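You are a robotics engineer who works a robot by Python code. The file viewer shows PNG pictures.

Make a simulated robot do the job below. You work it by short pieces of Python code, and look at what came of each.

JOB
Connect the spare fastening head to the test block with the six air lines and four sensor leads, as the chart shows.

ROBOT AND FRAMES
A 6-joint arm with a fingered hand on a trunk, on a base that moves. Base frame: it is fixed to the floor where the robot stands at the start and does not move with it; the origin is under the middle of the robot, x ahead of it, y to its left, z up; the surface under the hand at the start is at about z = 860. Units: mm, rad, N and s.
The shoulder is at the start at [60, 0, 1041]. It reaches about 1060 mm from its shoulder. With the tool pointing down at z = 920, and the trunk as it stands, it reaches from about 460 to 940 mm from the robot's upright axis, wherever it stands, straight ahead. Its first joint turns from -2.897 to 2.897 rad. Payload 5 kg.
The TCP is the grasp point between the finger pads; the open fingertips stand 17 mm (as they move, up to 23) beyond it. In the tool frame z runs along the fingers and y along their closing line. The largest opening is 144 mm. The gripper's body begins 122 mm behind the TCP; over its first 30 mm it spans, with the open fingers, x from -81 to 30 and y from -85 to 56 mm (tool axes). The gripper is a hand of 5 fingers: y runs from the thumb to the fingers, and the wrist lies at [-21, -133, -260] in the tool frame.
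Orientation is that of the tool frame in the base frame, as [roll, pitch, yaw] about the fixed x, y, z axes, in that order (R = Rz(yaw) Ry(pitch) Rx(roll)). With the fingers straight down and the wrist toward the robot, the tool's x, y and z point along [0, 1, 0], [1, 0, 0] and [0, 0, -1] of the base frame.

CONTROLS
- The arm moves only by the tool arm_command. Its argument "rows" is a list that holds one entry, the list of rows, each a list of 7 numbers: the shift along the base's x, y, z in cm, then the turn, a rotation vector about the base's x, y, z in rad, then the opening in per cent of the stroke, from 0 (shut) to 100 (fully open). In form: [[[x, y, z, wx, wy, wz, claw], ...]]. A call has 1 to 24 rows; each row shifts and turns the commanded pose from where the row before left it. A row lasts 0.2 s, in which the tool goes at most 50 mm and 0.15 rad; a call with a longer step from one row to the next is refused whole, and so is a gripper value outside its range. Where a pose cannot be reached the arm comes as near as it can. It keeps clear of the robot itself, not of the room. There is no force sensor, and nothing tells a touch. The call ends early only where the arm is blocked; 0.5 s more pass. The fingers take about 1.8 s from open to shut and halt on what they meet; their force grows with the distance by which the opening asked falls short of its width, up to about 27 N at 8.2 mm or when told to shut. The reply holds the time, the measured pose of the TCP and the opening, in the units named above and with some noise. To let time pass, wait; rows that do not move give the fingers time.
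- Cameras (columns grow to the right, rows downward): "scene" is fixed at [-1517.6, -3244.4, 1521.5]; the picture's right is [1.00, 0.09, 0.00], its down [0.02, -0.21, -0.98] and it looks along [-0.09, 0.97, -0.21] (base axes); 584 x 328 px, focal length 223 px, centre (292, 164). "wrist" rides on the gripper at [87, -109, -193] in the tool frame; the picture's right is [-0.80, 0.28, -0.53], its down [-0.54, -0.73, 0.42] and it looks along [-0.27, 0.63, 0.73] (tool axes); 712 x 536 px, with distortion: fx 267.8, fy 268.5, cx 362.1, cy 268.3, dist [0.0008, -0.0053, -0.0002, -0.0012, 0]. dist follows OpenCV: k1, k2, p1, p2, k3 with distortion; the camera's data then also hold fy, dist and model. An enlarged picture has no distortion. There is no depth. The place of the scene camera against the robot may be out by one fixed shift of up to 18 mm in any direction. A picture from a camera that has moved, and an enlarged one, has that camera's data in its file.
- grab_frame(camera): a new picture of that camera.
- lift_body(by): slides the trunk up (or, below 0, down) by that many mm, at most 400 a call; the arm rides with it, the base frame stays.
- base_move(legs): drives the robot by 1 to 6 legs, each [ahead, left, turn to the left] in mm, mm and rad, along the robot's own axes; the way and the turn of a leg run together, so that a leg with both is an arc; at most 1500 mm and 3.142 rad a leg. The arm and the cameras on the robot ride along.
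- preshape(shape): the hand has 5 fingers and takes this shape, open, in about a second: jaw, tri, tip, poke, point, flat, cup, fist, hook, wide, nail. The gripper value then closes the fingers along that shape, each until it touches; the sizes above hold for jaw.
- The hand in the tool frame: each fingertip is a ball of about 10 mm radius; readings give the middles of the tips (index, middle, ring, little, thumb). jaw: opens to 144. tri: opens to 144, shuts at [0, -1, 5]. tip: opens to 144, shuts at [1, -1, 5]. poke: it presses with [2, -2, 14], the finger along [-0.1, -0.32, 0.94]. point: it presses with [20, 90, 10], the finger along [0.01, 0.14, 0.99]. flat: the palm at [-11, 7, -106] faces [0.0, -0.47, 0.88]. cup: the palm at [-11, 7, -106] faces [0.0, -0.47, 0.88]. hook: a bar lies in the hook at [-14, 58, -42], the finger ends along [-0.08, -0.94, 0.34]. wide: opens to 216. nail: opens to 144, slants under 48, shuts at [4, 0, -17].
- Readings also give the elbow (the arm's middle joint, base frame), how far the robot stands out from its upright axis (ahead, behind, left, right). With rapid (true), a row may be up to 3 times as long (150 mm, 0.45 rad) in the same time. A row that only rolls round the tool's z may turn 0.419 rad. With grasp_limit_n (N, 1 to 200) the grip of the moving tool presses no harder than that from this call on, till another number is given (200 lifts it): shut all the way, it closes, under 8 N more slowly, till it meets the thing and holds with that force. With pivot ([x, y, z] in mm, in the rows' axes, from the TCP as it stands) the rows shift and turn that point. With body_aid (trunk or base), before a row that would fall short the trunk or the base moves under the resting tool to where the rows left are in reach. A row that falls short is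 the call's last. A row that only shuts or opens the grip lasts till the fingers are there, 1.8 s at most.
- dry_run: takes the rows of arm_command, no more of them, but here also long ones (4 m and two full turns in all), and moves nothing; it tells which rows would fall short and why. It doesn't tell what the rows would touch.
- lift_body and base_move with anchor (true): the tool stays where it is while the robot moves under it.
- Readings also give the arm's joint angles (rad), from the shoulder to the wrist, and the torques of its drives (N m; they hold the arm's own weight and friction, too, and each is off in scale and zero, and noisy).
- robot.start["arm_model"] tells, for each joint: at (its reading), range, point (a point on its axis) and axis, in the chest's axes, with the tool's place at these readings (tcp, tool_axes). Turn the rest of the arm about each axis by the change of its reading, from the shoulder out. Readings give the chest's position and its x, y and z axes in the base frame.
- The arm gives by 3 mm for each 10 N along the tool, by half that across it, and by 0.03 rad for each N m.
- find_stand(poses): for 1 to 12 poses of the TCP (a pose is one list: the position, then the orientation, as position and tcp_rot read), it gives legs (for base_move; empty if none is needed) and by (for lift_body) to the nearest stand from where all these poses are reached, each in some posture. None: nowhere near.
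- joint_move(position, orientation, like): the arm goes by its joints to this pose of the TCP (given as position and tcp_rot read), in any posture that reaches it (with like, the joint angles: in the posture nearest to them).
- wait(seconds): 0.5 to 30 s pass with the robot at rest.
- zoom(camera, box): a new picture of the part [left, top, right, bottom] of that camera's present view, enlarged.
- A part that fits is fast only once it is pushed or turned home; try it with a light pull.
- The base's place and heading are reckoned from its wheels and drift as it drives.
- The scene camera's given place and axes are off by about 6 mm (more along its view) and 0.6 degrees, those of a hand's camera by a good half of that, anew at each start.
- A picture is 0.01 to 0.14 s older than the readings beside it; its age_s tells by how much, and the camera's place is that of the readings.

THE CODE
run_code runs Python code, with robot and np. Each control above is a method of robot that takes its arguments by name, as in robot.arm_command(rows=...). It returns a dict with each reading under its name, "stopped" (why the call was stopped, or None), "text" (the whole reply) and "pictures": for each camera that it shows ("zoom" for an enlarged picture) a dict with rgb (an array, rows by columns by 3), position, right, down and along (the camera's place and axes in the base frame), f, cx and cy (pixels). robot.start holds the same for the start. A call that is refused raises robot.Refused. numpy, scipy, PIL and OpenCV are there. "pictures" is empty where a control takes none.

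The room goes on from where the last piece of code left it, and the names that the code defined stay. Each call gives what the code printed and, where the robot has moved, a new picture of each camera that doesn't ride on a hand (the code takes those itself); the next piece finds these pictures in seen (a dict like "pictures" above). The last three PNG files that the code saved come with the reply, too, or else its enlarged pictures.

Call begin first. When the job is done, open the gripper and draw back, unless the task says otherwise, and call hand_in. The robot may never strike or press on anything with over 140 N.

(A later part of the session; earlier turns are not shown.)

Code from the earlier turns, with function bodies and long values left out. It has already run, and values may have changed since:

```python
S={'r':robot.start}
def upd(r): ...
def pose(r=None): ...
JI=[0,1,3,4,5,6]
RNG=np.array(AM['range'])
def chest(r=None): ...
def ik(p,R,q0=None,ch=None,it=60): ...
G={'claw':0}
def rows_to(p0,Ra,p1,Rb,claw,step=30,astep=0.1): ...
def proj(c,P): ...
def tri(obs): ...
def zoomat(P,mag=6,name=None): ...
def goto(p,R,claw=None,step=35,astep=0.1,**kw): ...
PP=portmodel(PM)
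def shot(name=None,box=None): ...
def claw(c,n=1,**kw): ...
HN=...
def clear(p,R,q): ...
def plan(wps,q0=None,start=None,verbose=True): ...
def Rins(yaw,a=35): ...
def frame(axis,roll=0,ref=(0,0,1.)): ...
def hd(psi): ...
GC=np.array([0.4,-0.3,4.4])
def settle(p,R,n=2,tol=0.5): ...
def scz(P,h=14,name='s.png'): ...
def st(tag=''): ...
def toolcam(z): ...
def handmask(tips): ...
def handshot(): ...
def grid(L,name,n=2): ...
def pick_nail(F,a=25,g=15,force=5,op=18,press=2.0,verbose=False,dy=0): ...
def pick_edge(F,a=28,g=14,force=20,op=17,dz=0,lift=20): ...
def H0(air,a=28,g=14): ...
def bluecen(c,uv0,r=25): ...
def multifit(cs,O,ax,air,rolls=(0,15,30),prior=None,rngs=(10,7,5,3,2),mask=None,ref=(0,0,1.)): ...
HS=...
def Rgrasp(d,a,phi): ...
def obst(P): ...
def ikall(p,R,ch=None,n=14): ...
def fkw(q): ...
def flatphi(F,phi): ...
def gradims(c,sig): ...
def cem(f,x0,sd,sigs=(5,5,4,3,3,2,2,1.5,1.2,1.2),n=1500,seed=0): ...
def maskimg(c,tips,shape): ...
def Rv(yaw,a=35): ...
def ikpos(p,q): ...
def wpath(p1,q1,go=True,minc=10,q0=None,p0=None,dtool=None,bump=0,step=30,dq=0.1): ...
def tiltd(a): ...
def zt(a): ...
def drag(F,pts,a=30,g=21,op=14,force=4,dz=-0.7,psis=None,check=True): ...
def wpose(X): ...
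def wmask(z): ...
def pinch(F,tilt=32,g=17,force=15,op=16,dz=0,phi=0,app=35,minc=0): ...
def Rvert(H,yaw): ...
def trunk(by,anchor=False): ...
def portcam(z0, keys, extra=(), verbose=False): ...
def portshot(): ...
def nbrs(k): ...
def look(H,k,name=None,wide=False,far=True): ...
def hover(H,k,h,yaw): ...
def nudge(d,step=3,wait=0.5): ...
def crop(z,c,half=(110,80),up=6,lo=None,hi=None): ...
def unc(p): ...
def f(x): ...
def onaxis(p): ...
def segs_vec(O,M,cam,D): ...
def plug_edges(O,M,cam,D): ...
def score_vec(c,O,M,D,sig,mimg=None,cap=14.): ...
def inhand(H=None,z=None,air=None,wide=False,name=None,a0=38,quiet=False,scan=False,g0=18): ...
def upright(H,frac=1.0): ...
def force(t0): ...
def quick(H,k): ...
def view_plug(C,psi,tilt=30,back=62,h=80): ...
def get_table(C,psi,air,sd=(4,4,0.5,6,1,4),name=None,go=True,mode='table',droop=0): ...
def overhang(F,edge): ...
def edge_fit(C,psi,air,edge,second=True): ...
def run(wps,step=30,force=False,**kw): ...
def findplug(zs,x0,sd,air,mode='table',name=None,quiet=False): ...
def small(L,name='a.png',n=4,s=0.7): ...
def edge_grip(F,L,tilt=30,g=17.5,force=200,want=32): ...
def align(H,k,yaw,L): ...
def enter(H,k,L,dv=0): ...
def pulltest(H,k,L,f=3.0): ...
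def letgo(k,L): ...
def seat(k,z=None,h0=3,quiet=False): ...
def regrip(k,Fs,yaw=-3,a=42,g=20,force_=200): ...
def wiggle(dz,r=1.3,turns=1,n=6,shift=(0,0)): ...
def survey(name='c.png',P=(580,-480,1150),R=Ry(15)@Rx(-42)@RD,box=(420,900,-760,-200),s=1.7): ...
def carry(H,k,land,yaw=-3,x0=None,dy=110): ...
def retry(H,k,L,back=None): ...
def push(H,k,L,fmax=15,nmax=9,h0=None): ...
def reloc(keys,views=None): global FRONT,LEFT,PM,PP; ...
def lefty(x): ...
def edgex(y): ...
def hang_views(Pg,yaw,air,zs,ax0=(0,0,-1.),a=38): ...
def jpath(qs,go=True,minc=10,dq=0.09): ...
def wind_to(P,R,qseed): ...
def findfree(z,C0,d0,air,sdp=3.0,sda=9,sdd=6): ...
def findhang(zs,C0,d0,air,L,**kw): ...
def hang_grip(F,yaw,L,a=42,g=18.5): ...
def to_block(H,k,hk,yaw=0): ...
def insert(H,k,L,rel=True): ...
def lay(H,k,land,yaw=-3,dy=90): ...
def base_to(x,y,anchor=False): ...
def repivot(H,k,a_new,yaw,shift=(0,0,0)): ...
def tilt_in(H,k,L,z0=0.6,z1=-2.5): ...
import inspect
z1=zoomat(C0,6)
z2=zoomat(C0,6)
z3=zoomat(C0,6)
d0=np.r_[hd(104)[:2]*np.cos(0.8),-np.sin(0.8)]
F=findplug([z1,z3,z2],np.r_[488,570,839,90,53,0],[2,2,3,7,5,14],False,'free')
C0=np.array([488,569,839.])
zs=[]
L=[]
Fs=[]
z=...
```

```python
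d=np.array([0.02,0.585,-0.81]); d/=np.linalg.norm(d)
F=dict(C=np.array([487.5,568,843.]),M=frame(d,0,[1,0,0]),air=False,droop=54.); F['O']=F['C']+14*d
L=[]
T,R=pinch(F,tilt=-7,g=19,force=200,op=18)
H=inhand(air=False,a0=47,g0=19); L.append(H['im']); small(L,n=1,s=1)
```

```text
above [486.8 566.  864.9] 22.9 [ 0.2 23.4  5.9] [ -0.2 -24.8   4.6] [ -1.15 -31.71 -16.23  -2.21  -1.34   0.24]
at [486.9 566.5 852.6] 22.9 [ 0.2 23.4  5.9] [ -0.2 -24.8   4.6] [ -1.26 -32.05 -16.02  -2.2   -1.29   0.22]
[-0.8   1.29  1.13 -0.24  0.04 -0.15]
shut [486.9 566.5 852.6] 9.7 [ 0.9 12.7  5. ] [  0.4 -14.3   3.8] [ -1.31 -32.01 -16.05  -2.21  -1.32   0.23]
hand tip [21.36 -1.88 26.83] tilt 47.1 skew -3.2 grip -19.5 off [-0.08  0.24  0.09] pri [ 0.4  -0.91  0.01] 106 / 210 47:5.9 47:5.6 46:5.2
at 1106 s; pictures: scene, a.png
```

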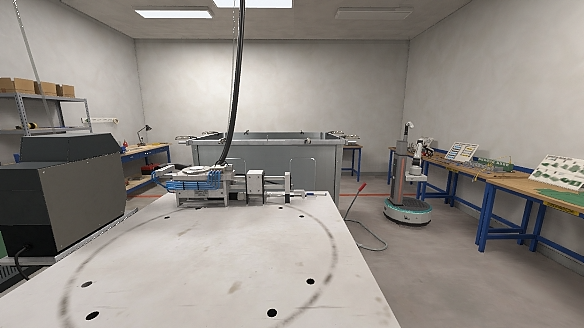

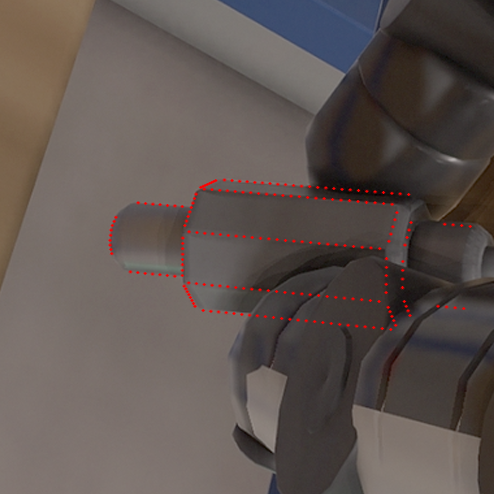

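```python
goto(T+[0,0,70],R,step=14)
carry(H,'G',(405,-340))
H=inhand(H,wide=True); L=[H['im']]; z=shot(); L.append(z['rgb'] if isinstance(z,dict) else z); small(L,n=2,s=1); st()
```

```text
chest [-40.1, 0.5, 1057.7] [ 498.1  280.3 1327.7]
chest [-40.8, -0.4, 952.5] [ 405.6 -229.5 1250.9]
["out of reach, approached as far as the arm can: row 3 (row 3: the arm would meet the robot's body; short by 8.0 mm and 0.0 rad)"]
Traceback (most recent call last):
  File "code116", line 2, in <module>
    carry(H,'G',(405,-340))
    ~~~~~^^^^^^^^^^^^^^^^^^
  File "code74", line 7, in carry
    lay(H,k,land,yaw,dy)
    ~~~^^^^^^^^^^^^^^^^^
  File "code95", line 8, in lay
    run([(np.r_[a+[10,0],1060],Ri),(np.r_[a+(b-a)*0.35,1010],Ri),(np.r_[a+(b-a)*0.8,990],Ri),(P+[0,0,60],Ri)],step=12); upd(robot.wait(seconds=0.5))
    ~~~^^^^^^^^^^^^^^^^^^^^^^^^^^^^^^^^^^^^^^^^^^^^^^^^^^^^^^^^^^^^^^^^^^^^^^^^^^^^^^^^^^^^^^^^^^^^^^^^^^^^^^^^^^^^^^^
  File "code63", line 25, in run
    if G['cmd'] is None: raise RuntimeError('short')
                         ^^^^^^^^^^^^^^^^^^^^^^^^^^^
RuntimeError: short
at 1130 s; pictures: scene
```

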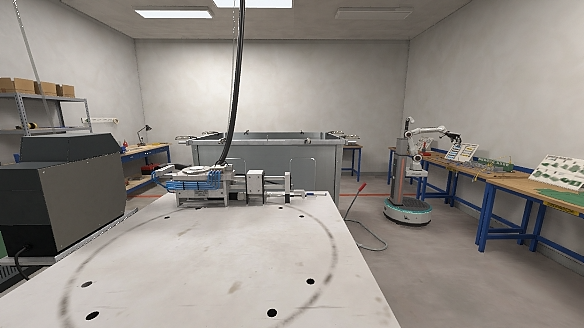

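```python
p,R=pose(); print(p,np.array(S['r']['joint angles']),S['r']['elbow'] if 'elbow' in S['r'] else '')
H=inhand(H,wide=True); L=[H['im']]; small(L,n=1,s=1)
scz(np.array([400,-300,950.]),h=22,name='s.png'); shot('w.png')
Ri=Rvert(H,-3); a=np.array([405,-230.]); b=PP['G'][:2]
plan([(np.r_[a+[35,0],1130],Ri),(np.r_[a+[50,0],1060],Ri),(np.r_[a+(b-a)*0.35,1010],Ri),(np.r_[a+(b-a)*0.8,990],Ri)])
```

```text
[ 407.4 -229.2 1155.4] [ 0.22 -0.53  0.    2.01 -0.86  0.98 -0.47] [-122.8, 31.2, 1276.0]
hand tip [22.19 -1.77 26.16] tilt 47.4 skew -1.9 grip -18.6 off [ 0.58  0.15 -0.53] pri [0.25 0.07 0.21] 124 / 219 45:8.6 46:8.6 44:8.5
wp [ 440. -230. 1130.] q [ 0.2  -0.43  0.    2.   -0.9   0.94 -0.38] err 0.0 jump 0.10 |j6| 0.94 lim 0.56 (276.0, 'table', 'thIP')
wp [ 455. -230. 1060.] q [ 0.19 -0.39  0.    2.14 -1.    0.78 -0.15] err 0.0 jump 0.12 |j6| 0.78 lim 0.43 (205.0, 'table', 'thIP')
wp [ 520.63 -252.35 1010.  ] q [ 0.21 -0.17  0.    2.07 -1.11  0.64  0.07] err 0.0 jump 0.08 |j6| 0.64 lim 0.44 (153.0, 'table', 'thIP')
wp [ 669.29 -281.08  990.  ] q [ 0.2   0.26  0.    1.63 -1.11  0.66  0.06] err 0.0 jump 0.08 |j6| 0.64 lim 0.56 (80.0, 'head', 'idxmid')
at 1130 s; pictures: a.png, s.png, w.png
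```

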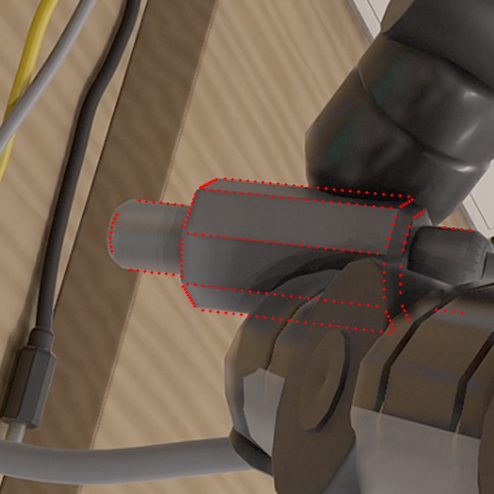

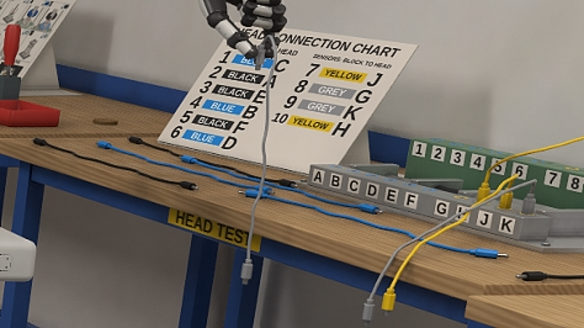

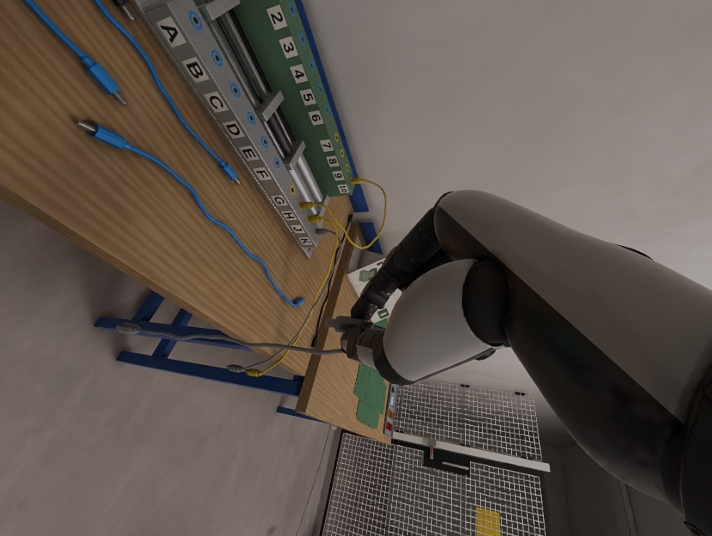

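```python
run([(np.r_[a+[35,0],1130],Ri),(np.r_[a+[60,-10],1070],Ri),(np.r_[a+(b-a)*0.4,1015],Ri),(np.r_[a+(b-a)*0.8,990],Ri),(PP['G']+[0,0,62],Ri)],step=16); upd(robot.wait(seconds=0.5))
H=inhand(H,wide=True); assert H['tilt']>25
L=[]; H=align(H,'G',-3,L); shot('w.png'); small(L,n=1,s=1)
```

```text
hand tip [23.62 -1.18 25.45] tilt 44.5 skew 0.2 grip -19.4 off [ 0.48  0.29 -0.49] pri [0.48 1.65 0.33] 120 / 219 43:7.0 43:6.9 43:6.8
hand tip [24.14 -1.85 25.23] tilt 41.6 skew -1.4 grip -19.6 off [-0.22  0.53  0.27] pri [0.88 1.01 0.16] 123 / 219 41:7.9 41:7.9 41:7.7
hand tip [26.86  0.07 23.47] tilt 38.7 skew 2.5 grip -19.4 off [-0.04  0.28  0.03] pri [0.46 0.79 0.61] 118 / 210 38:8.7 38:8.7 38:8.3
rings [('G', np.float64(0.99)), ('F', np.float64(0.81))] dx [-0.58 -1.07 -0.02] [ 0.09 -0.07  0.04] res 0.1275577788296474
tip-port [ 3.39  1.12 11.8 ] depth 0.46 lat 3.54 lean [3.9  2.78]
hand tip [26.52 -0.35 23.68] tilt 38.9 skew 1.7 grip -19.3 off [-0.19  0.33  0.22] pri [0.54 0.46 0.48] 116 / 210 39:7.5 39:7.5 38:7.3
rings [('G', np.float64(1.0)), ('D', np.float64(1.0)), ('E', np.float64(0.85))] dx [ 0.05 -0.59 -0.13] [-0.06 -0.05  0.07] res 0.6802573150175389
tip-port [ 0.77 -1.51  7.75] depth 1.70 lat 0.08 lean [-1.15 -0.19]
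hand tip [25.25 -2.32 24.25] tilt 39.4 skew -2.8 grip -19.4 off [-0.3   0.96  0.44] pri [ 1.6  -0.02  0.43] 140 / 221 39:9.4 40:9.4 38:9.2
rings [('G', np.float64(0.92)), ('D', np.float64(1.0)), ('E', np.float64(0.92))] dx [ 0.81 -0.97  0.26] [0.03 0.07 0.02] res 0.5178006771876201
tip-port [-2.48 -1.48  4.47] depth 0.32 lat -2.86 lean [-5.66 -0.48]
hand tip [26.21 -2.96 20.82] tilt 38.6 skew -0.9 grip -18.8 off [ 1.73 -0.07 -2.17] pri [-0.12 -0.37  0.26] 97 / 221 38:8.0 38:7.9 38:7.5
rings [('G', np.float64(0.89)), ('F', np.float64(0.88))] dx [0.93 0.78 0.18] [-0.07  0.06 -0.  ] res 0.2829590642027422
tip-port [-0.    2.96  4.85] depth -2.71 lat 1.18 lean [-3.81  0.2 ]
hand tip [25.46 -1.86 23.57] tilt 36.5 skew -2.8 grip -20.0 off [-0.54  0.71  0.79] pri [1.18 0.1  0.46] 130 / 221 36:8.5 36:8.4 36:8.4
rings [('G', np.float64(0.88))] dx [ 0.78 -1.22  0.27] [0.13 0.09 0.  ] res 0.16756843749239073
tip-port [-0.16 -1.84  2.65] depth 1.62 lat -0.90 lean [-5.49  2.37]
hand tip [25.28 -2.99 22.87] tilt 36.1 skew -4.5 grip -19.6 off [-0.2   0.38  0.32] pri [ 0.64 -0.36  0.51] 127 / 221 35:8.8 35:8.8 35:8.6
rings [('G', np.float64(0.85)), ('F', np.float64(0.85))] dx [-0.28 -0.35 -0.13] [ 0.   -0.04  0.02] res 0.24745214824455217
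tip-port [-0.08 -0.09  4.  ] depth 0.05 lat -0.11 lean [-7.23  2.85]
at 1172 s; pictures: scene, w.png, a.png
```

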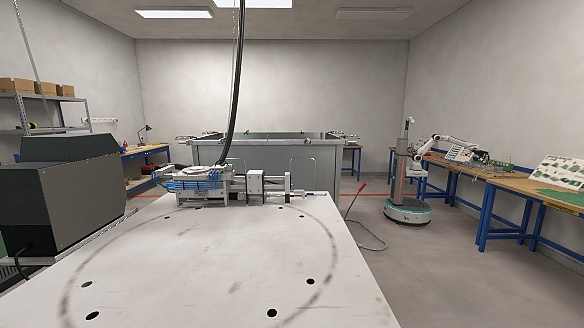

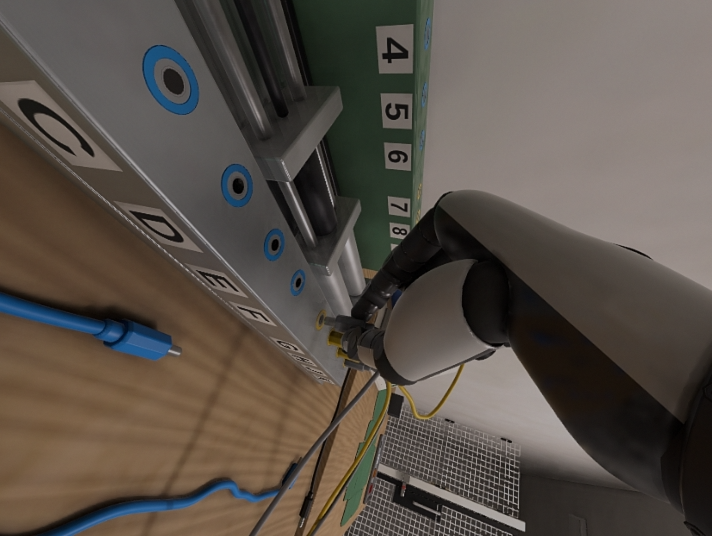

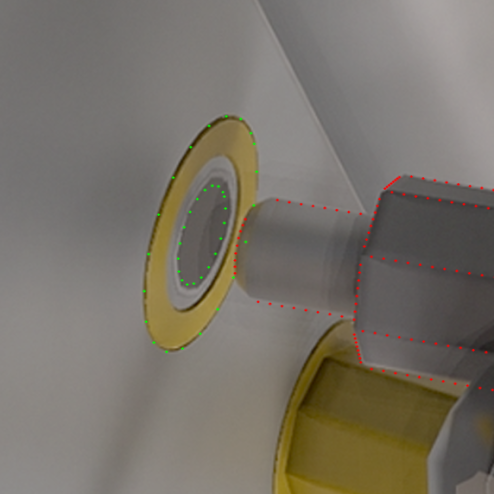

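```python
hover(H,'G',5.5,-3); H=look(H,'G',far=False)
for it in range(2):
    e=H['e']
    if abs(e@H['l'])<0.8 and abs(e@H['v'])<1.5: break
    nudge([-e[0]*0.9,-e[1]*0.9,3.5-e[2]]); H=look(H,'G',far=False)
L=[H['im']]
H,ok=insert(H,'G',L); print(ok); small(L,n=3,s=0.9)
```

```text
hand tip [26.69 -2.2  21.72] tilt 34.2 skew -2.5 grip -19.7 off [ 0.12  0.5  -0.14] pri [ 0.84 -0.09  0.61] 143 / 221 34:10.4 34:10.3 33:10.3
rings [('G', np.float64(0.75)), ('F', np.float64(0.85))] dx [ 0.15 -0.58  0.09] [0.06 0.02 0.  ] res 0.08799910212891546
tip-port [1.01 0.39 3.55] depth 0.09 lat 1.08 lean [1.77 1.81]
hand tip [26.68 -2.18 21.76] tilt 34.2 skew -2.5 grip -19.7 off [ 0.1   0.53 -0.11] pri [ 0.88 -0.09  0.61] 145 / 221 34:10.5 34:10.5 34:10.2
rings [('G', np.float64(0.76)), ('F', np.float64(0.85))] dx [ 0.08 -0.59  0.03] [0.06 0.02 0.  ] res 0.10441785998349887
tip-port [1.04 0.29 3.54] depth 0.18 lat 1.06 lean [1.76 1.82]
hand tip [26.64 -2.06 21.99] tilt 34.1 skew -2.6 grip -19.8 off [-0.04  0.67  0.12] pri [ 1.12 -0.11  0.61] 146 / 221 34:10.6 33:10.5 34:10.4
rings [('G', np.float64(0.74)), ('F', np.float64(0.76))] dx [ 0.31 -0.75  0.27] [ 0.07 -0.    0.04] res 0.3804964766939384
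tip-port [0.05 0.05 3.51] depth -0.02 lat 0.07 lean [1.86 1.88]
free [ 734.  -292.6  947.3] 9.5 [ 2.1 12.9  4.9] [  0.1 -16.4   4.2] [ -1.29 -28.55 -17.09  -1.81  -0.19   0.34]
in [ 733.2 -291.9  943.1] 9.5 [ 2.6 12.2  4.6] [  0.1 -16.4   4.2] [ -1.15 -27.19 -15.84  -1.53  -0.21   0.42]
F [ 0.73 -0.1   1.82]
hand tip [25.25 -0.98 23.37] tilt 38.7 skew 0.0 grip -19.4 off [ 0.07  0.7  -0.09] pri [1.17 1.05 0.78] 127 / 221 40:9.7 32:9.7 33:9.6
rings [('G', np.float64(0.75)), ('F', np.float64(0.81))] dx [-0.54 -0.89  0.16] [ 0.13 -0.05  0.01] res 0.3361233428132714
tip-port [ 0.91 -1.89 -1.71] depth 2.10 lat -0.00 lean [ 4.11 -2.79]
gap 6.5 lean [ 1.48 -1.08] s 8.4 F [ 1.78 -0.69  2.  ] z 940.0 tips [2.6, 12.2, 4.6] [0.7, -15.5, 4.1]
gap 5.6 lean [0.46 1.3 ] s 8.7 F [ 2.53 -0.66  5.43] z 938.2 tips [1.8, 14.0, 5.4] [-1.0, -15.0, 4.0]
gap 4.2 lean [1.02 1.02] s 8.8 F [ 3.38 -0.71  9.37] z 936.3 tips [1.8, 14.0, 5.4] [-1.0, -15.0, 4.0]
gap 1.0 lean [-1.7  -1.23] s 7.0 F [ 2.07 -0.82  7.41] z 933.2 tips [1.8, 14.0, 5.4] [0.0, -15.0, 3.9]
gap 0.3 lean [-1.12 -0.64] s 7.7 F [ 0.9   0.17 11.71] z 931.7 tips [1.8, 14.0, 5.4] [0.0, -15.0, 3.9]
pull 932.4:2.6 932.7:0.1 934.7:-4.3
seat G gap 0.3 xy [-0.12 -0.19] lean [ 2.74 -1.96] s 11.3
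True
at 1202 s; pictures: scene, a.png
```

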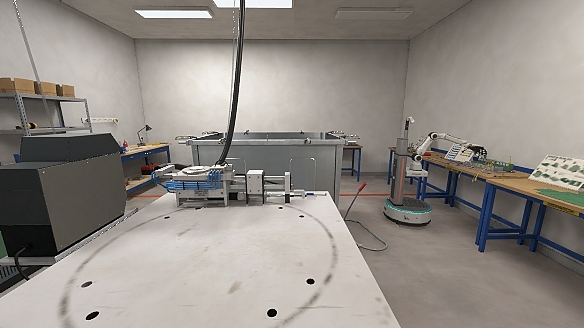

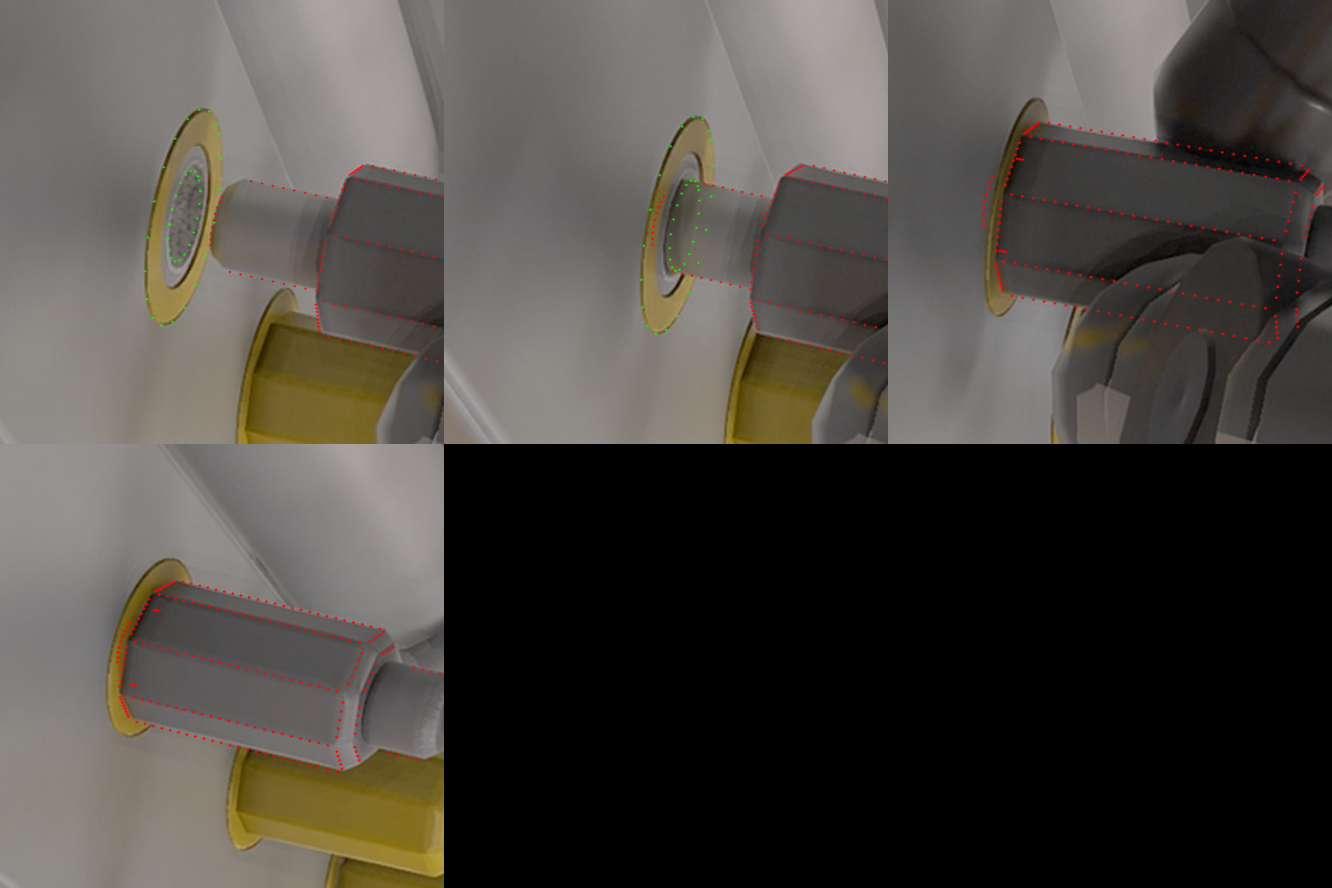

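```python
p,R=G['cmd']; goto(p+[-30,20,70],R)
survey('c.png',P=(560,-400,1150),box=(380,950,-700,-150),s=1.6)
scz(np.array([560,-400,880.]),h=18,name='s.png')
```

```text
at 1206 s; pictures: scene, c.png, s.png
```

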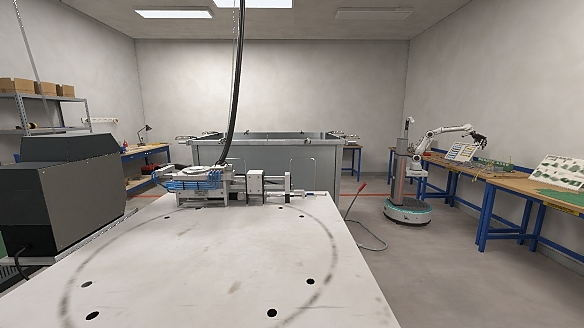

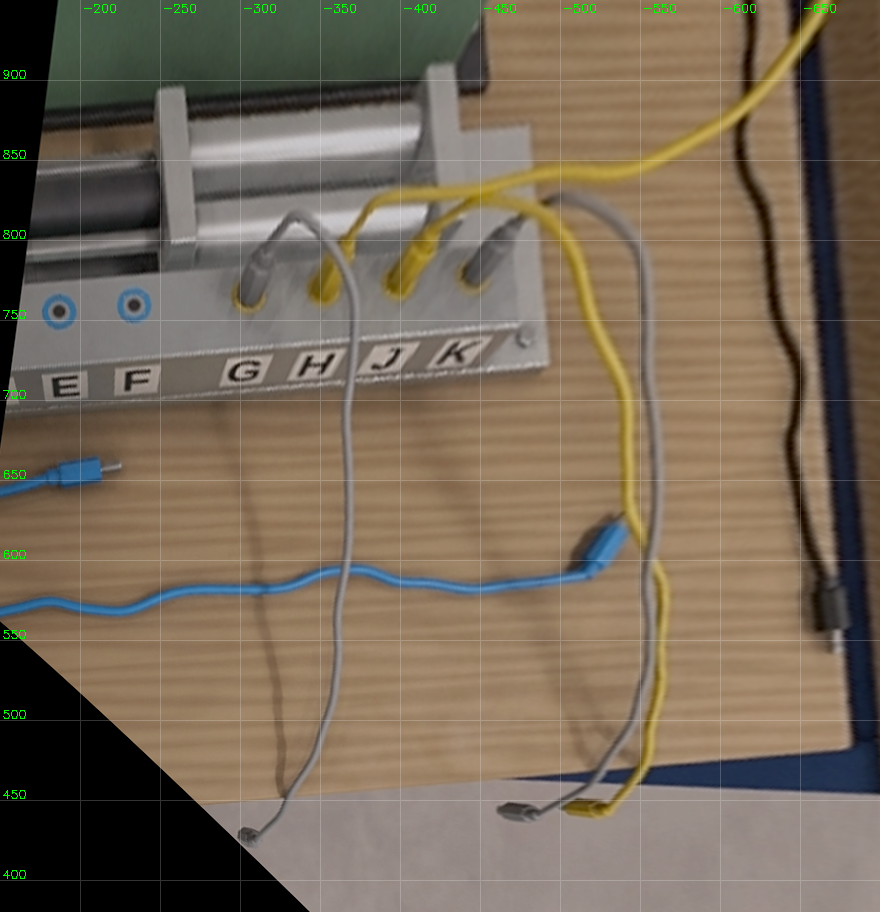

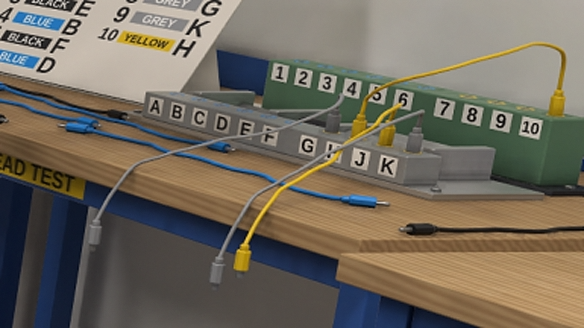

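```python
print(HS,HN)
zA=zoomat([440,-520,770],4,name='a.png'); zS=scz(np.array([440,-450,790.]),h=9,name='s.png'); zG=zoomat([420,-330,780],4,name='b.png')
```

```text
[[   0.    22.     5.     9.5]
 [   0.   -22.     4.    11. ]
 [   8.    45.   -35.    12. ]
 [  12.    45.   -85.    14. ]
 [   0.   -38.   -25.    14. ]
 [   5.   -55.   -80.    22. ]
 [ -18.    48.   -42.    11. ]
 [ -43.    36.   -50.    12. ]
 [ -65.    22.   -64.    12. ]
 [ -64.    22.  -115.    16. ]
 [ -25.    10.  -130.    42. ]
 [ -20.   -40.  -165.    45. ]
 [  87.  -109.  -193.    25. ]
 [ -21.  -133.  -260.    60. ]] ['idx', 'thumb', 'idxmid', 'idxmcp', 'thIP', 'thbase', 'midPIP', 'ringPIP', 'litPIP', 'litMCP', 'palm', 'palm2', 'cam', 'flange', 'J6', 'J6b', 'fore', 'elbow']
at 1206 s; pictures: a.png, s.png, b.png
```

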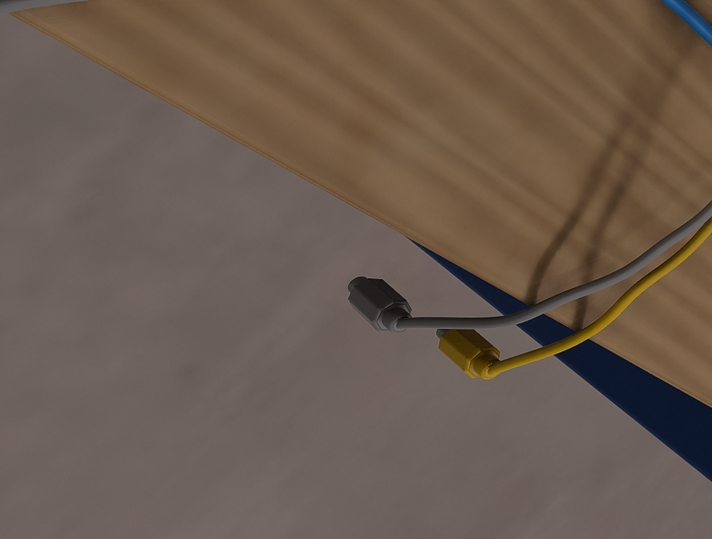

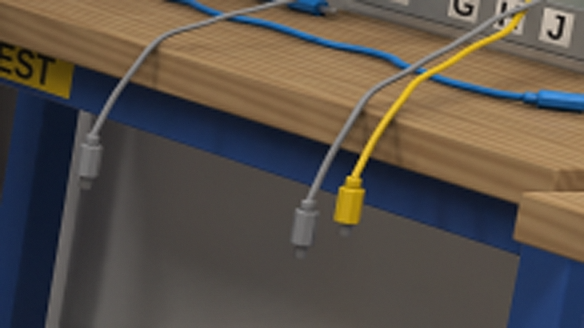

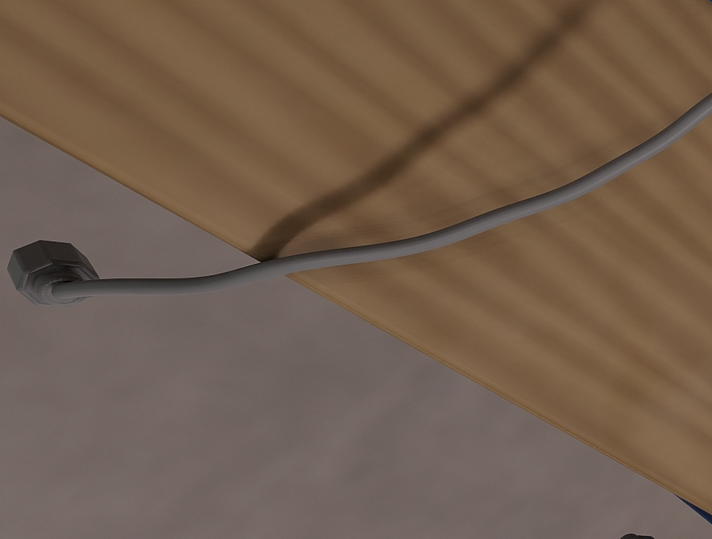

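```python
CK=tri([(zA,(380,303)),(zS,(303,228))]); CJ=tri([(zA,(468,352)),(zS,(348,205))]); CG=tri([(zG,(48,272)),(zS,(90,160))]); print(CK,CJ,CG); print(zA['position'],edgex(-500))
import contextlib
@contextlib.contextmanager
def virt(bx,by,cz):
    old=S['r']; r=dict(old); c=np.array(old['chest position']); b=old['robot x, y, heading']
    r['chest position']=[c[0]-b[0]+bx,c[1]-b[1]+by,cz]; S['r']=r
    try: yield
    finally: S['r']=old
def best(P,R):
    out=[]
    for q in ikall(P,R,n=8):
        out.append((clear(P,R,q)[0],np.round(q,2),round(float(np.minimum(q-RNG[:,0],RNG[:,1]-q)[JI].min()),2)))
    return out
for b in ((60,-250,910),(60,-150,910),(60,-50,910),(20,-150,910)):
    with virt(*b):
        print('== base',b)
        for yaw in (30,45,60):
            R=Rins(yaw,42); print(' grip',yaw,[o for o in best(CK[0],R)])
        R=Rins(0,38); print(' port9',best(PP['9']+[0,0,30],R))
```

```text
(array([ 418.81, -528.06,  768.27]), [20.04246554966016, 20.04246554966041]) (array([ 424.21, -558.34,  795.89]), [19.234031582496186, 19.23403158249611]) (array([ 396.59, -321.26,  757.93]), [19.912822898215655, 19.912822898215797])
[ 473.19 -210.13 1258.43] 467.57732299616737
== base (60, -250, 910)
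 grip 30 []
 grip 45 []
 grip 60 [((26.0, 'table', 'ringPIP'), array([ 1.32, -0.  ,  0.  ,  2.5 ,  0.81,  1.35,  2.4 ]), 0.06), ((26.0, 'table', 'ringPIP'), array([ 1.32, -0.  ,  0.  ,  2.5 , -1.57, -1.35,  0.02]), 0.06)]
 port9 [((33.0, 'block', 'thIP'), array([-0.13,  0.73,  0.  ,  0.88,  2.48, -1.17, -2.69]), 0.31), ((33.0, 'block', 'thIP'), array([-0.13,  0.73,  0.  ,  0.88, -1.3 ,  1.17, -0.19]), 0.84)]
== base (60, -150, 910)
 grip 30 [((11.0, 'table', 'ringPIP'), array([ 1.25, -0.03,  0.  ,  2.53, -1.26, -0.93, -0.05]), 0.03), ((11.0, 'table', 'ringPIP'), array([ 1.25, -0.03,  0.  ,  2.53,  1.39,  0.93,  2.6 ]), 0.03)]
 grip 45 [((18.0, 'table', 'ringPIP'), array([ 1.34,  0.1 ,  0.  ,  2.39, -1.47, -1.19,  0.04]), 0.18), ((18.0, 'table', 'ringPIP'), array([1.34, 0.1 , 0.  , 2.39, 1.02, 1.19, 2.53]), 0.18)]
 grip 60 [((26.0, 'table', 'ringPIP'), array([1.37, 0.23, 0.  , 2.21, 0.72, 1.42, 2.42]), 0.35), ((26.0, 'table', 'ringPIP'), array([ 1.37,  0.23,  0.  ,  2.21, -1.61, -1.42,  0.09]), 0.35)]
 port9 [((33.0, 'block', 'thIP'), array([ 0.02,  0.72,  0.  ,  0.91, -1.2 ,  1.01, -0.24]), 0.88), ((33.0, 'block', 'thIP'), array([ 0.02,  0.72,  0.  ,  0.91,  2.48, -1.01, -2.84]), 0.16)]
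== base (60, -50, 910)
 grip 30 [((11.0, 'table', 'ringPIP'), array([1.33, 0.2 , 0.  , 2.25, 1.26, 0.98, 2.66]), 0.32), ((11.0, 'table', 'ringPIP'), array([ 1.33,  0.2 ,  0.  ,  2.25, -1.36, -0.98,  0.04]), 0.32)]
 grip 45 [((18.0, 'table', 'ringPIP'), array([ 1.39,  0.32,  0.  ,  2.08, -1.53, -1.25,  0.14]), 0.48), ((18.0, 'table', 'ringPIP'), array([1.39, 0.32, 0.  , 2.08, 0.92, 1.25, 2.59]), 0.41)]
 grip 60 [((26.0, 'table', 'ringPIP'), array([ 1.41,  0.44,  0.  ,  1.89, -1.63, -1.51,  0.22]), 0.68)]
 port9 [((33.0, 'block', 'thIP'), array([ 0.17,  0.76,  0.  ,  0.83, -1.06,  0.9 , -0.36]), 0.8)]
== base (20, -150, 910)
 grip 30 [((11.0, 'table', 'ringPIP'), array([ 1.13,  0.01,  0.  ,  2.49, -1.19, -0.84, -0.08]), 0.08), ((11.0, 'table', 'ringPIP'), array([1.13, 0.01, 0.  , 2.49, 1.51, 0.84, 2.62]), 0.08)]
 grip 45 [((18.0, 'table', 'ringPIP'), array([1.23, 0.12, 0.  , 2.35, 1.12, 1.11, 2.58]), 0.21), ((18.0, 'table', 'ringPIP'), array([ 1.23,  0.12,  0.  ,  2.35, -1.42, -1.11,  0.03]), 0.21)]
 grip 60 [((26.0, 'table', 'ringPIP'), array([ 1.28,  0.25,  0.  ,  2.18, -1.57, -1.35,  0.11]), 0.38), ((26.0, 'table', 'ringPIP'), array([1.28, 0.25, 0.  , 2.18, 0.81, 1.35, 2.48]), 0.38)]
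 port9 [((33.0, 'block', 'thIP'), array([ 0.02,  0.94,  0.  ,  0.52, -1.15,  1.14, -0.43]), 0.49), ((33.0, 'block', 'thIP'), array([ 0.02,  0.94,  0.  ,  0.52,  2.61, -1.14, -2.95]), 0.05)]
at 1206 s; pictures: none, as the robot has not moved
```

```python
base_to(60,-120,True); trunk(910-chest()[0][2],True)
vw=[(np.array([700,-230,1080.]),Rins(0,55)),(np.array([850,-230,1120.]),Rins(0,55))]
plan(vw)
reloc(['D','E','F','4','5','6','7','8','9'],vw); shot('w.png'); print(PP['9'],PP['K'])
```

```text
base [53.0, -117.6, -0.007] None [ 558.3 -400.7 1148.7]
chest [59.9, -116.4, 911.5] [ 557.8 -400.6 1148.8]
wp [ 700. -230. 1080.] q [-0.05 -0.    0.    1.57 -0.94  1.11 -0.26] err 0.0 jump 0.08 |j6| 1.11 lim 0.99 (162.0, 'head', 'idxmid')
wp [ 850. -230. 1120.] q [-0.04  0.53  0.    0.77 -0.94  1.39 -0.53] err 0.0 jump 0.20 |j6| 1.14 lim 0.73 (164.0, 'block', 'idxmid')
reloc ['D', 'E', 'F', '4', '5', '6', 'E', 'F', '4', '5', '6', '7', '8', '9'] shift [-1.98  0.99] rot 0.01 res 0.26
[ 925.05 -360.41  960.31] [ 744.37 -418.38  910.28]
at 1216 s; pictures: scene, w.png
```

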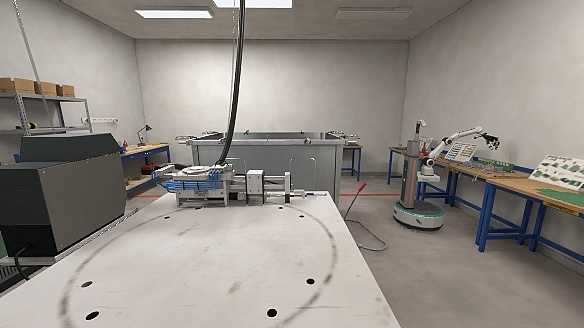

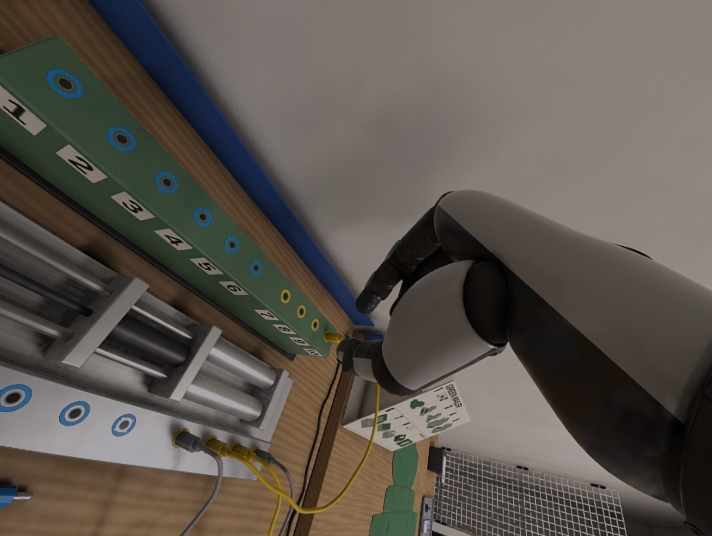

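```python
def to_hang(Pg,yaw,a=38,back=65,seed=(1.37,0.23,0,2.2,0.72,1.42,2.42),via=None):
    R=Rins(yaw,a); pre=Pg-back*R[:,2]-30*R[:,0]; qg,e=ik(pre,R,seed); assert e<0.5,(qg,e)
    top=np.r_[pre[:2],1010.]; qt,e=ik(top,R,qg); assert e<0.5,(qt,e)
    ok,_=plan([(pre,R)],q0=qt,start=(top,R)); assert ok
    if via is not None: run([(np.array(via,float),G['cmd'][1])])
    wpath(top,qt,bump=60); goto(top,R); run([(pre,R)]); upd(robot.wait(seconds=0.5)); return R
Pg=np.array([425,-520,770.])
to_hang(Pg,58,via=(640,-300,1170))
z1=zoomat(Pg,4,name='a.png'); shot('w.png'); st()
```

```text
wp [ 397.23 -502.64  833.66] q [1.45 0.09 0.   2.23 0.67 1.54 2.42] err 0.0 jump 0.05 |j6| 1.54 lim 0.33 (48.0, 'table', 'midPIP')
wpath 34 err 0.0 (167.0, 'table', 'idxmid')
 [ 395.4 -507.3  832.3] 27.8 [ 1.3 23.   5.2] [  0.3 -24.7   3.9] [ -1.47 -16.17 -11.86   1.92   2.42   0.37]
at 1236 s; pictures: scene, a.png, w.png
```

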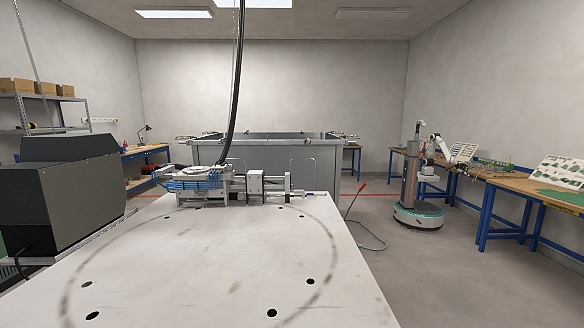

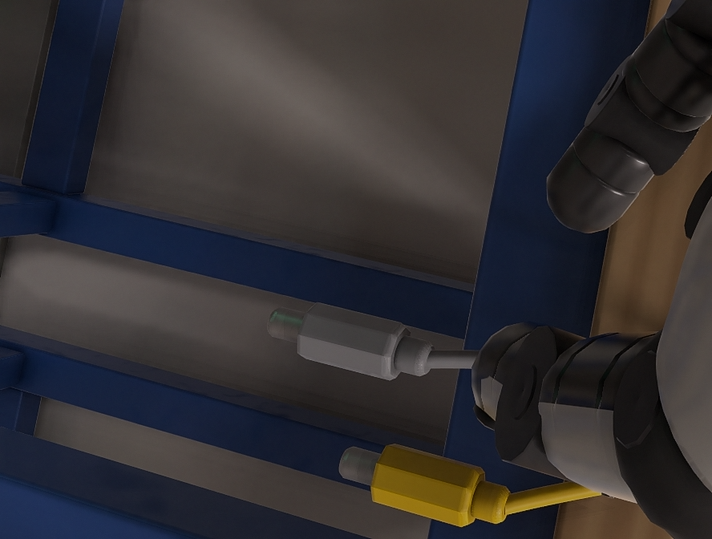

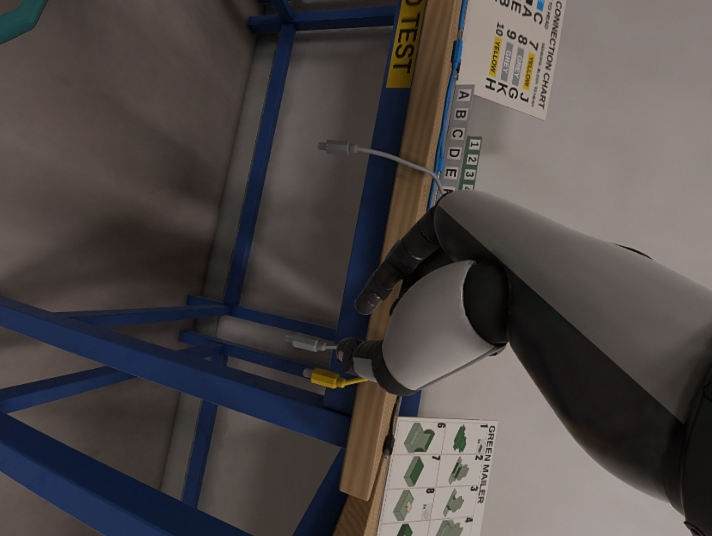

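```python
CK,e1=tri([(zA,(380,303)),(z1,(350,341))]); CJ,e2=tri([(zA,(468,352)),(z1,(425,485))]); print(CK,e1,CJ,e2)
upd(robot.wait(seconds=0.5)); za=zoomat(CK,6)
R2=Rins(80,42); run([(CK-55*R2[:,2]-34*R2[:,0],R2)]); upd(robot.wait(seconds=0.5)); zb=zoomat(CK,6)
L=[]; Fh=findhang([za,zb],CK,np.array([-0.1,0,-1.]),False,L); small(L,n=2,s=1)
```

```text
[ 434.9  -540.39  769.5 ] [0.5003301123223313, 0.5003301123224553] [ 439.41 -571.34  796.56] [0.6233078309971409, 0.6233078309966964]
view [ 434.67 -538.4   773.04] [ 0.02  0.   -1.  ] s 10.1
view [ 435.22 -539.7   771.47] [-0.01  0.   -1.  ] s 12.3
hang C [ 432.75 -539.07  773.24] [0.72 0.72] d [ 0.  0. -1.]
at 1239 s; pictures: scene, a.png
```

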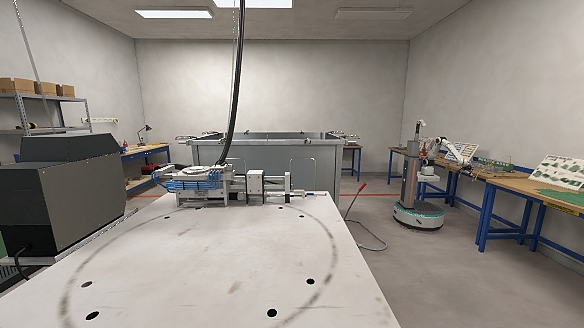

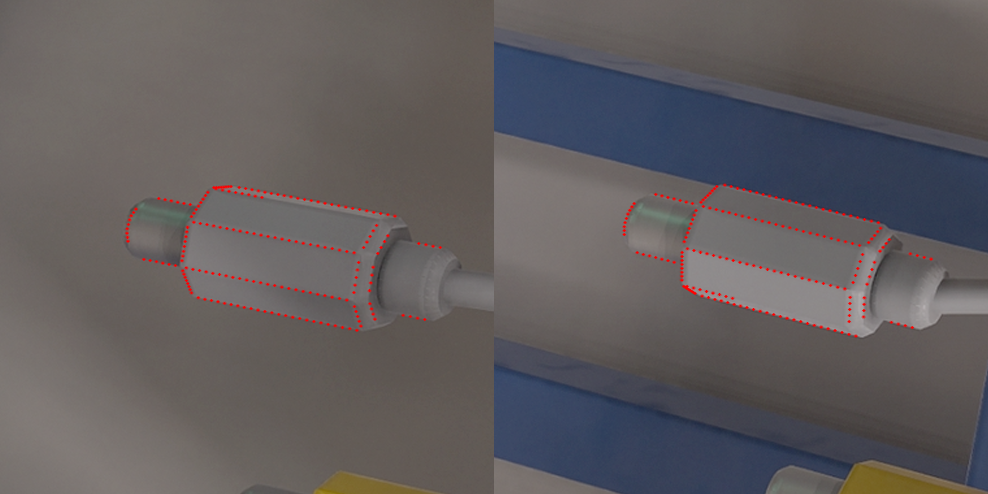

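```python
Fh['C']=np.array([434.2,-539.2,772.3]); d=Fh['M'][:,2]; Fh['O']=Fh['C']+14*d
R=Rins(54,45); print(clear(Fh['C']+[0,0,5],R,ik(Fh['C'],R)[0])[:2])
run([(Fh['C']-55*R[:,2]-30*R[:,0],R)])
L=[]; H=hang_grip(Fh,54,L,a=45,g=19); small(L,n=1,s=1)
p,R=G['cmd']; p0=np.r_[p[0]+5,p[1],905]; q0,e=ik(p0,R); Ph=PP['K']
C=np.array([Ph[0]-30,Ph[1]+110,1190.]); qt,e=ik(C,Rvert(H,10),[0,0.1,0,1.4,-1.2,0.9,0]); print(q0,qt,e)
print(wpath(C,qt,go=False,q0=q0,dtool=H['M'][:,2],bump=50,step=18,dq=0.07))
print(plan([(C,Rvert(H,10))],q0=q0,start=(p0,R)))
```

```text
[(4.0, 'table', 'ringPIP'), (266.0, 'head', 'ringPIP')]
wp [ 431.76 -537.72  780.69] q [1.35 0.33 0.   2.   0.59 1.51 2.52] err 0.0 jump 0.04 |j6| 1.51 lim 0.48 (12.0, 'table', 'ringPIP')
shut [ 430.8 -539.2  780.6] 11.1 [ 1.  14.3  5.4] [  0.1 -13.8   3. ] [ -1.26 -20.79 -11.46   1.78   2.37   0.33]
hand tip [22.44 -0.62 23.8 ] tilt 44.0 skew -2.7 grip -18.3 off [ 0.75  0.12 -0.77] pri [ 0.2   0.1  -0.15] 109 / 210 43:7.0 43:6.9 43:6.9
[1.34 0.15 0.   1.9  0.46 1.7  2.7 ] [ 0.09 -0.03  0.    1.42 -0.8   1.   -0.65] 0.0004062873387064998
wpath 48 err 0.0 (64.0, 'table', 'idxmid') [ 0.27 -0.71 -0.65] [ 0.8  -0.58 -0.15] [ 0.99  0.11 -0.1 ] [ 0.65  0.54 -0.54] [ 0.13  0.24 -0.96]
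True
wp [ 714.37 -308.38 1190.  ] q [ 0.09 -0.03  0.    1.42 -0.8   1.   -0.65] err 947.2 jump 4.01 |j6| 0.47 lim 0.00 (70.0, 'table', 'idxmid')
(False, array([ 0.09, -0.03,  0.  ,  1.42, -0.8 ,  1.  , -0.65]))
at 1247 s; pictures: scene, a.png
```

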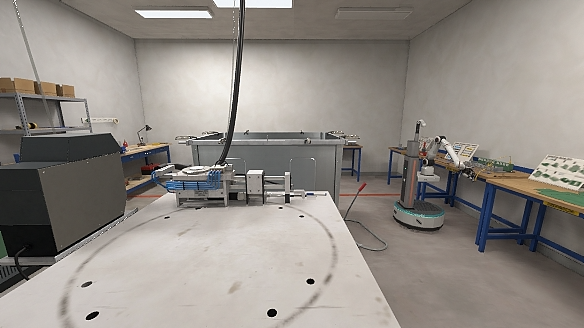

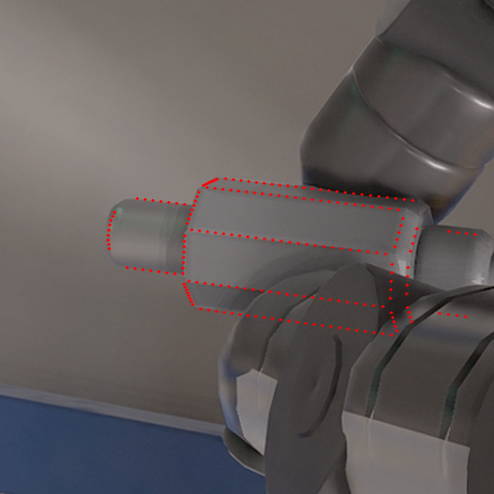

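```python
q0n,e=ik(p0,R,[1.37,0.23,0,2.2,-1.61,-1.42,0.09]); print(q0n,e)
print(wpath(C,qt,go=False,q0=q0n,dtool=H['M'][:,2],bump=50,step=18,dq=0.07))
print(RNG)
for a_ in robot.start['arm_model']['joints'] if 'joints' in robot.start['arm_model'] else []: print(a_)
```

```text
[ 1.34  0.15  0.    1.9  -1.65 -1.7   0.59] 1.0042290440461208e-05
wpath 39 err 0.0 (66.0, 'table', 'idxmid') [ 0.13 -0.24 -0.96] [ 0.23 -0.39 -0.89] [ 0.26 -0.41 -0.87] [ 0.2  -0.33 -0.92] [ 0.07 -0.15 -0.99]
True
[[-2.86  2.86]
 [-1.47  2.06]
 [ 0.    0.  ]
 [ 0.03  2.57]
 [-2.86  2.86]
 [-2.86  2.86]
 [-3.    3.  ]]
at 1247 s; pictures: none, as the robot has not moved
```

```python
p,R=G['cmd']; claw(20); back=np.r_[-R[:2,2],0]; back/=np.linalg.norm(back)
goto(p+back*30+[0,0,8],R,step=8); goto(p+back*50+[0,0,60],R,step=15); top=np.r_[(p+back*40)[:2],1010]; goto(top,R)
wpath(C,qt,bump=40); goto(C,Rvert(H,10)); upd(robot.wait(seconds=0.5)); print(np.array(S['r']['joint angles']))
qn,e=ik(top,R,q0n); print(qn,e)
def wrows(p1,q1,bump=0,step=30,dq=0.1):
    q0=np.array(S['r']['joint angles']); p0=fkw(q0)[0]; p1=np.array(p1,float); q1=np.array(q1)
    n=int(np.ceil(max(np.linalg.norm(p1-p0)/step,np.abs(q1-q0)[4:].max()/dq,1))); q=q0.copy(); out=[]
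    for i in range(1,n+1):
        s=i/n; q[4:]=q0[4:]+(q1-q0)[4:]*s; q,e=ikpos(p0+(p1-p0)*s+[0,0,bump*np.sin(np.pi*s)],q); out.append((*fkw(q),q.copy()))
    return out
W=wrows(top,qn,bump=40,dq=0.125); print(len(W),[round(w[2][5],2) for w in W])
p0_,Ra=G['cmd']; rows=[]
for p_,R_,q_ in W: rows+=rows_to(p0_,Ra,p_,R_,G['claw'],45,0.148); p0_,Ra=p_,R_
print(len(rows)); print(robot.dry_run(rows=[rows[:24]])['text'])
```

```text
wpath 34 err 0.0 (171.0, 'table', 'idxmid')
[ 0.11 -0.02  0.    1.41 -0.79  0.99 -0.66]
[ 1.42  0.01  0.    1.79 -1.55 -1.98  0.88] 0.00012422235225449272
24 [np.float64(0.87), np.float64(0.74), np.float64(0.62), np.float64(0.5), np.float64(0.37), np.float64(0.25), np.float64(0.13), np.float64(0.0), np.float64(-0.12), np.float64(-0.25), np.float64(-0.37), np.float64(-0.49), np.float64(-0.62), np.float64(-0.74), np.float64(-0.86), np.float64(-0.99), np.float64(-1.11), np.float64(-1.23), np.float64(-1.36), np.float64(-1.48), np.float64(-1.61), np.float64(-1.73), np.float64(-1.85), np.float64(-1.98)]
24
would fall short: row 8, 9, 10, 11, 12, 13, 14, 15, 16, 17, 18, 19, 20, 21, 22, 23, 24 (row 8: the arm would meet the robot's body; short by 7.0 mm and 0.017 rad; another posture of the arm reaches the last pose; with body_aid the robot looks for a place from which the rows are in reach)
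fingertips at the last pose, as now bent (base frame): [[411.0, -504.0, 1006.0], [359.0, -513.0, 1065.0], [364.0, -520.0, 1090.0], [368.0, -525.0, 1109.0], [388.0, -549.0, 1007.0]]
at 1270 s; pictures: scene
```

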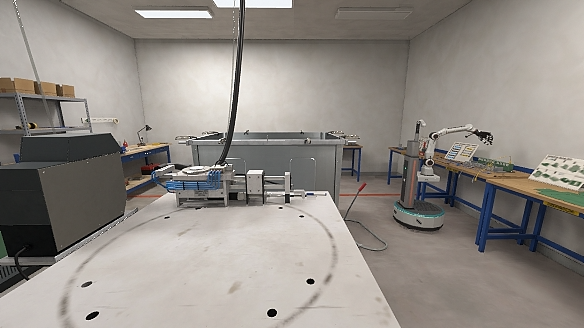

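```python
for w in W[::3]: print(w[0],w[2])
def mkrows(W,start=None):
    p0_,Ra=start or G.get('cmd') or pose(); rows=[]
    for p_,R_,q_ in W: rows+=rows_to(p0_,Ra,p_,R_,G['claw'],45,0.148); p0_,Ra=p_,R_
    return rows
for tgt,qq in (((720,-420,1150),[0,0,0,0,-1.1,-0.7,-0.2]),((760,-450,1100),[0,0,0,0,-1.1,-0.5,-0.2])):
    W2=wrows(tgt,qq,dq=0.125); print([list(np.round(w[2],2)) for w in W2[-1:]],[round(float(w[2][5]),2) for w in W2],min(w[2][1] for w in W2)); print(robot.dry_run(rows=[mkrows(W2)[:24]])['text'])
```

```text
[ 701.65 -321.26 1187.66] [ 0.12 -0.1   0.    1.54 -0.82  0.87 -0.6 ]
[ 661.81 -346.92 1179.95] [ 0.19 -0.32  0.    1.88 -0.91  0.5  -0.4 ]
[ 621.96 -372.58 1169.19] [ 0.35 -0.48  0.    2.13 -1.01  0.13 -0.21]
[ 582.11 -398.24 1153.59] [ 0.57 -0.57  0.    2.29 -1.1  -0.25 -0.02]
[ 542.27 -423.89 1132.12] [ 0.82 -0.6   0.    2.37 -1.2  -0.62  0.17]
[ 502.43 -449.55 1104.61] [ 1.08 -0.55  0.    2.35 -1.29 -0.99  0.37]
[ 462.58 -475.21 1071.83] [ 1.29 -0.41  0.    2.23 -1.39 -1.36  0.56]
[ 422.73 -500.87 1035.35] [ 1.4  -0.17  0.    2.   -1.49 -1.73  0.75]
[[np.float64(0.63), np.float64(-0.14), np.float64(0.0), np.float64(1.99), np.float64(-1.1), np.float64(-0.7), np.float64(-0.2)]] [0.87, 0.75, 0.63, 0.51, 0.39, 0.27, 0.15, 0.02, -0.1, -0.22, -0.34, -0.46, -0.58, -0.7] -0.22648318227113126
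every row is in reach
fingertips at the last pose, as now bent (base frame): [[742.0, -411.0, 1148.0], [667.0, -387.0, 1165.0], [657.0, -383.0, 1189.0], [650.0, -379.0, 1207.0], [707.0, -448.0, 1149.0]]
[[np.float64(0.56), np.float64(0.01), np.float64(0.0), np.float64(1.89), np.float64(-1.1), np.float64(-0.5), np.float64(-0.2)]] [0.87, 0.74, 0.62, 0.49, 0.37, 0.25, 0.12, -0.0, -0.13, -0.25, -0.38, -0.5] -0.12167190598137374
every row is in reach
fingertips at the last pose, as now bent (base frame): [[783.0, -442.0, 1098.0], [713.0, -413.0, 1124.0], [705.0, -410.0, 1149.0], [700.0, -407.0, 1167.0], [745.0, -476.0, 1099.0]]
at 1270 s; pictures: scene
```

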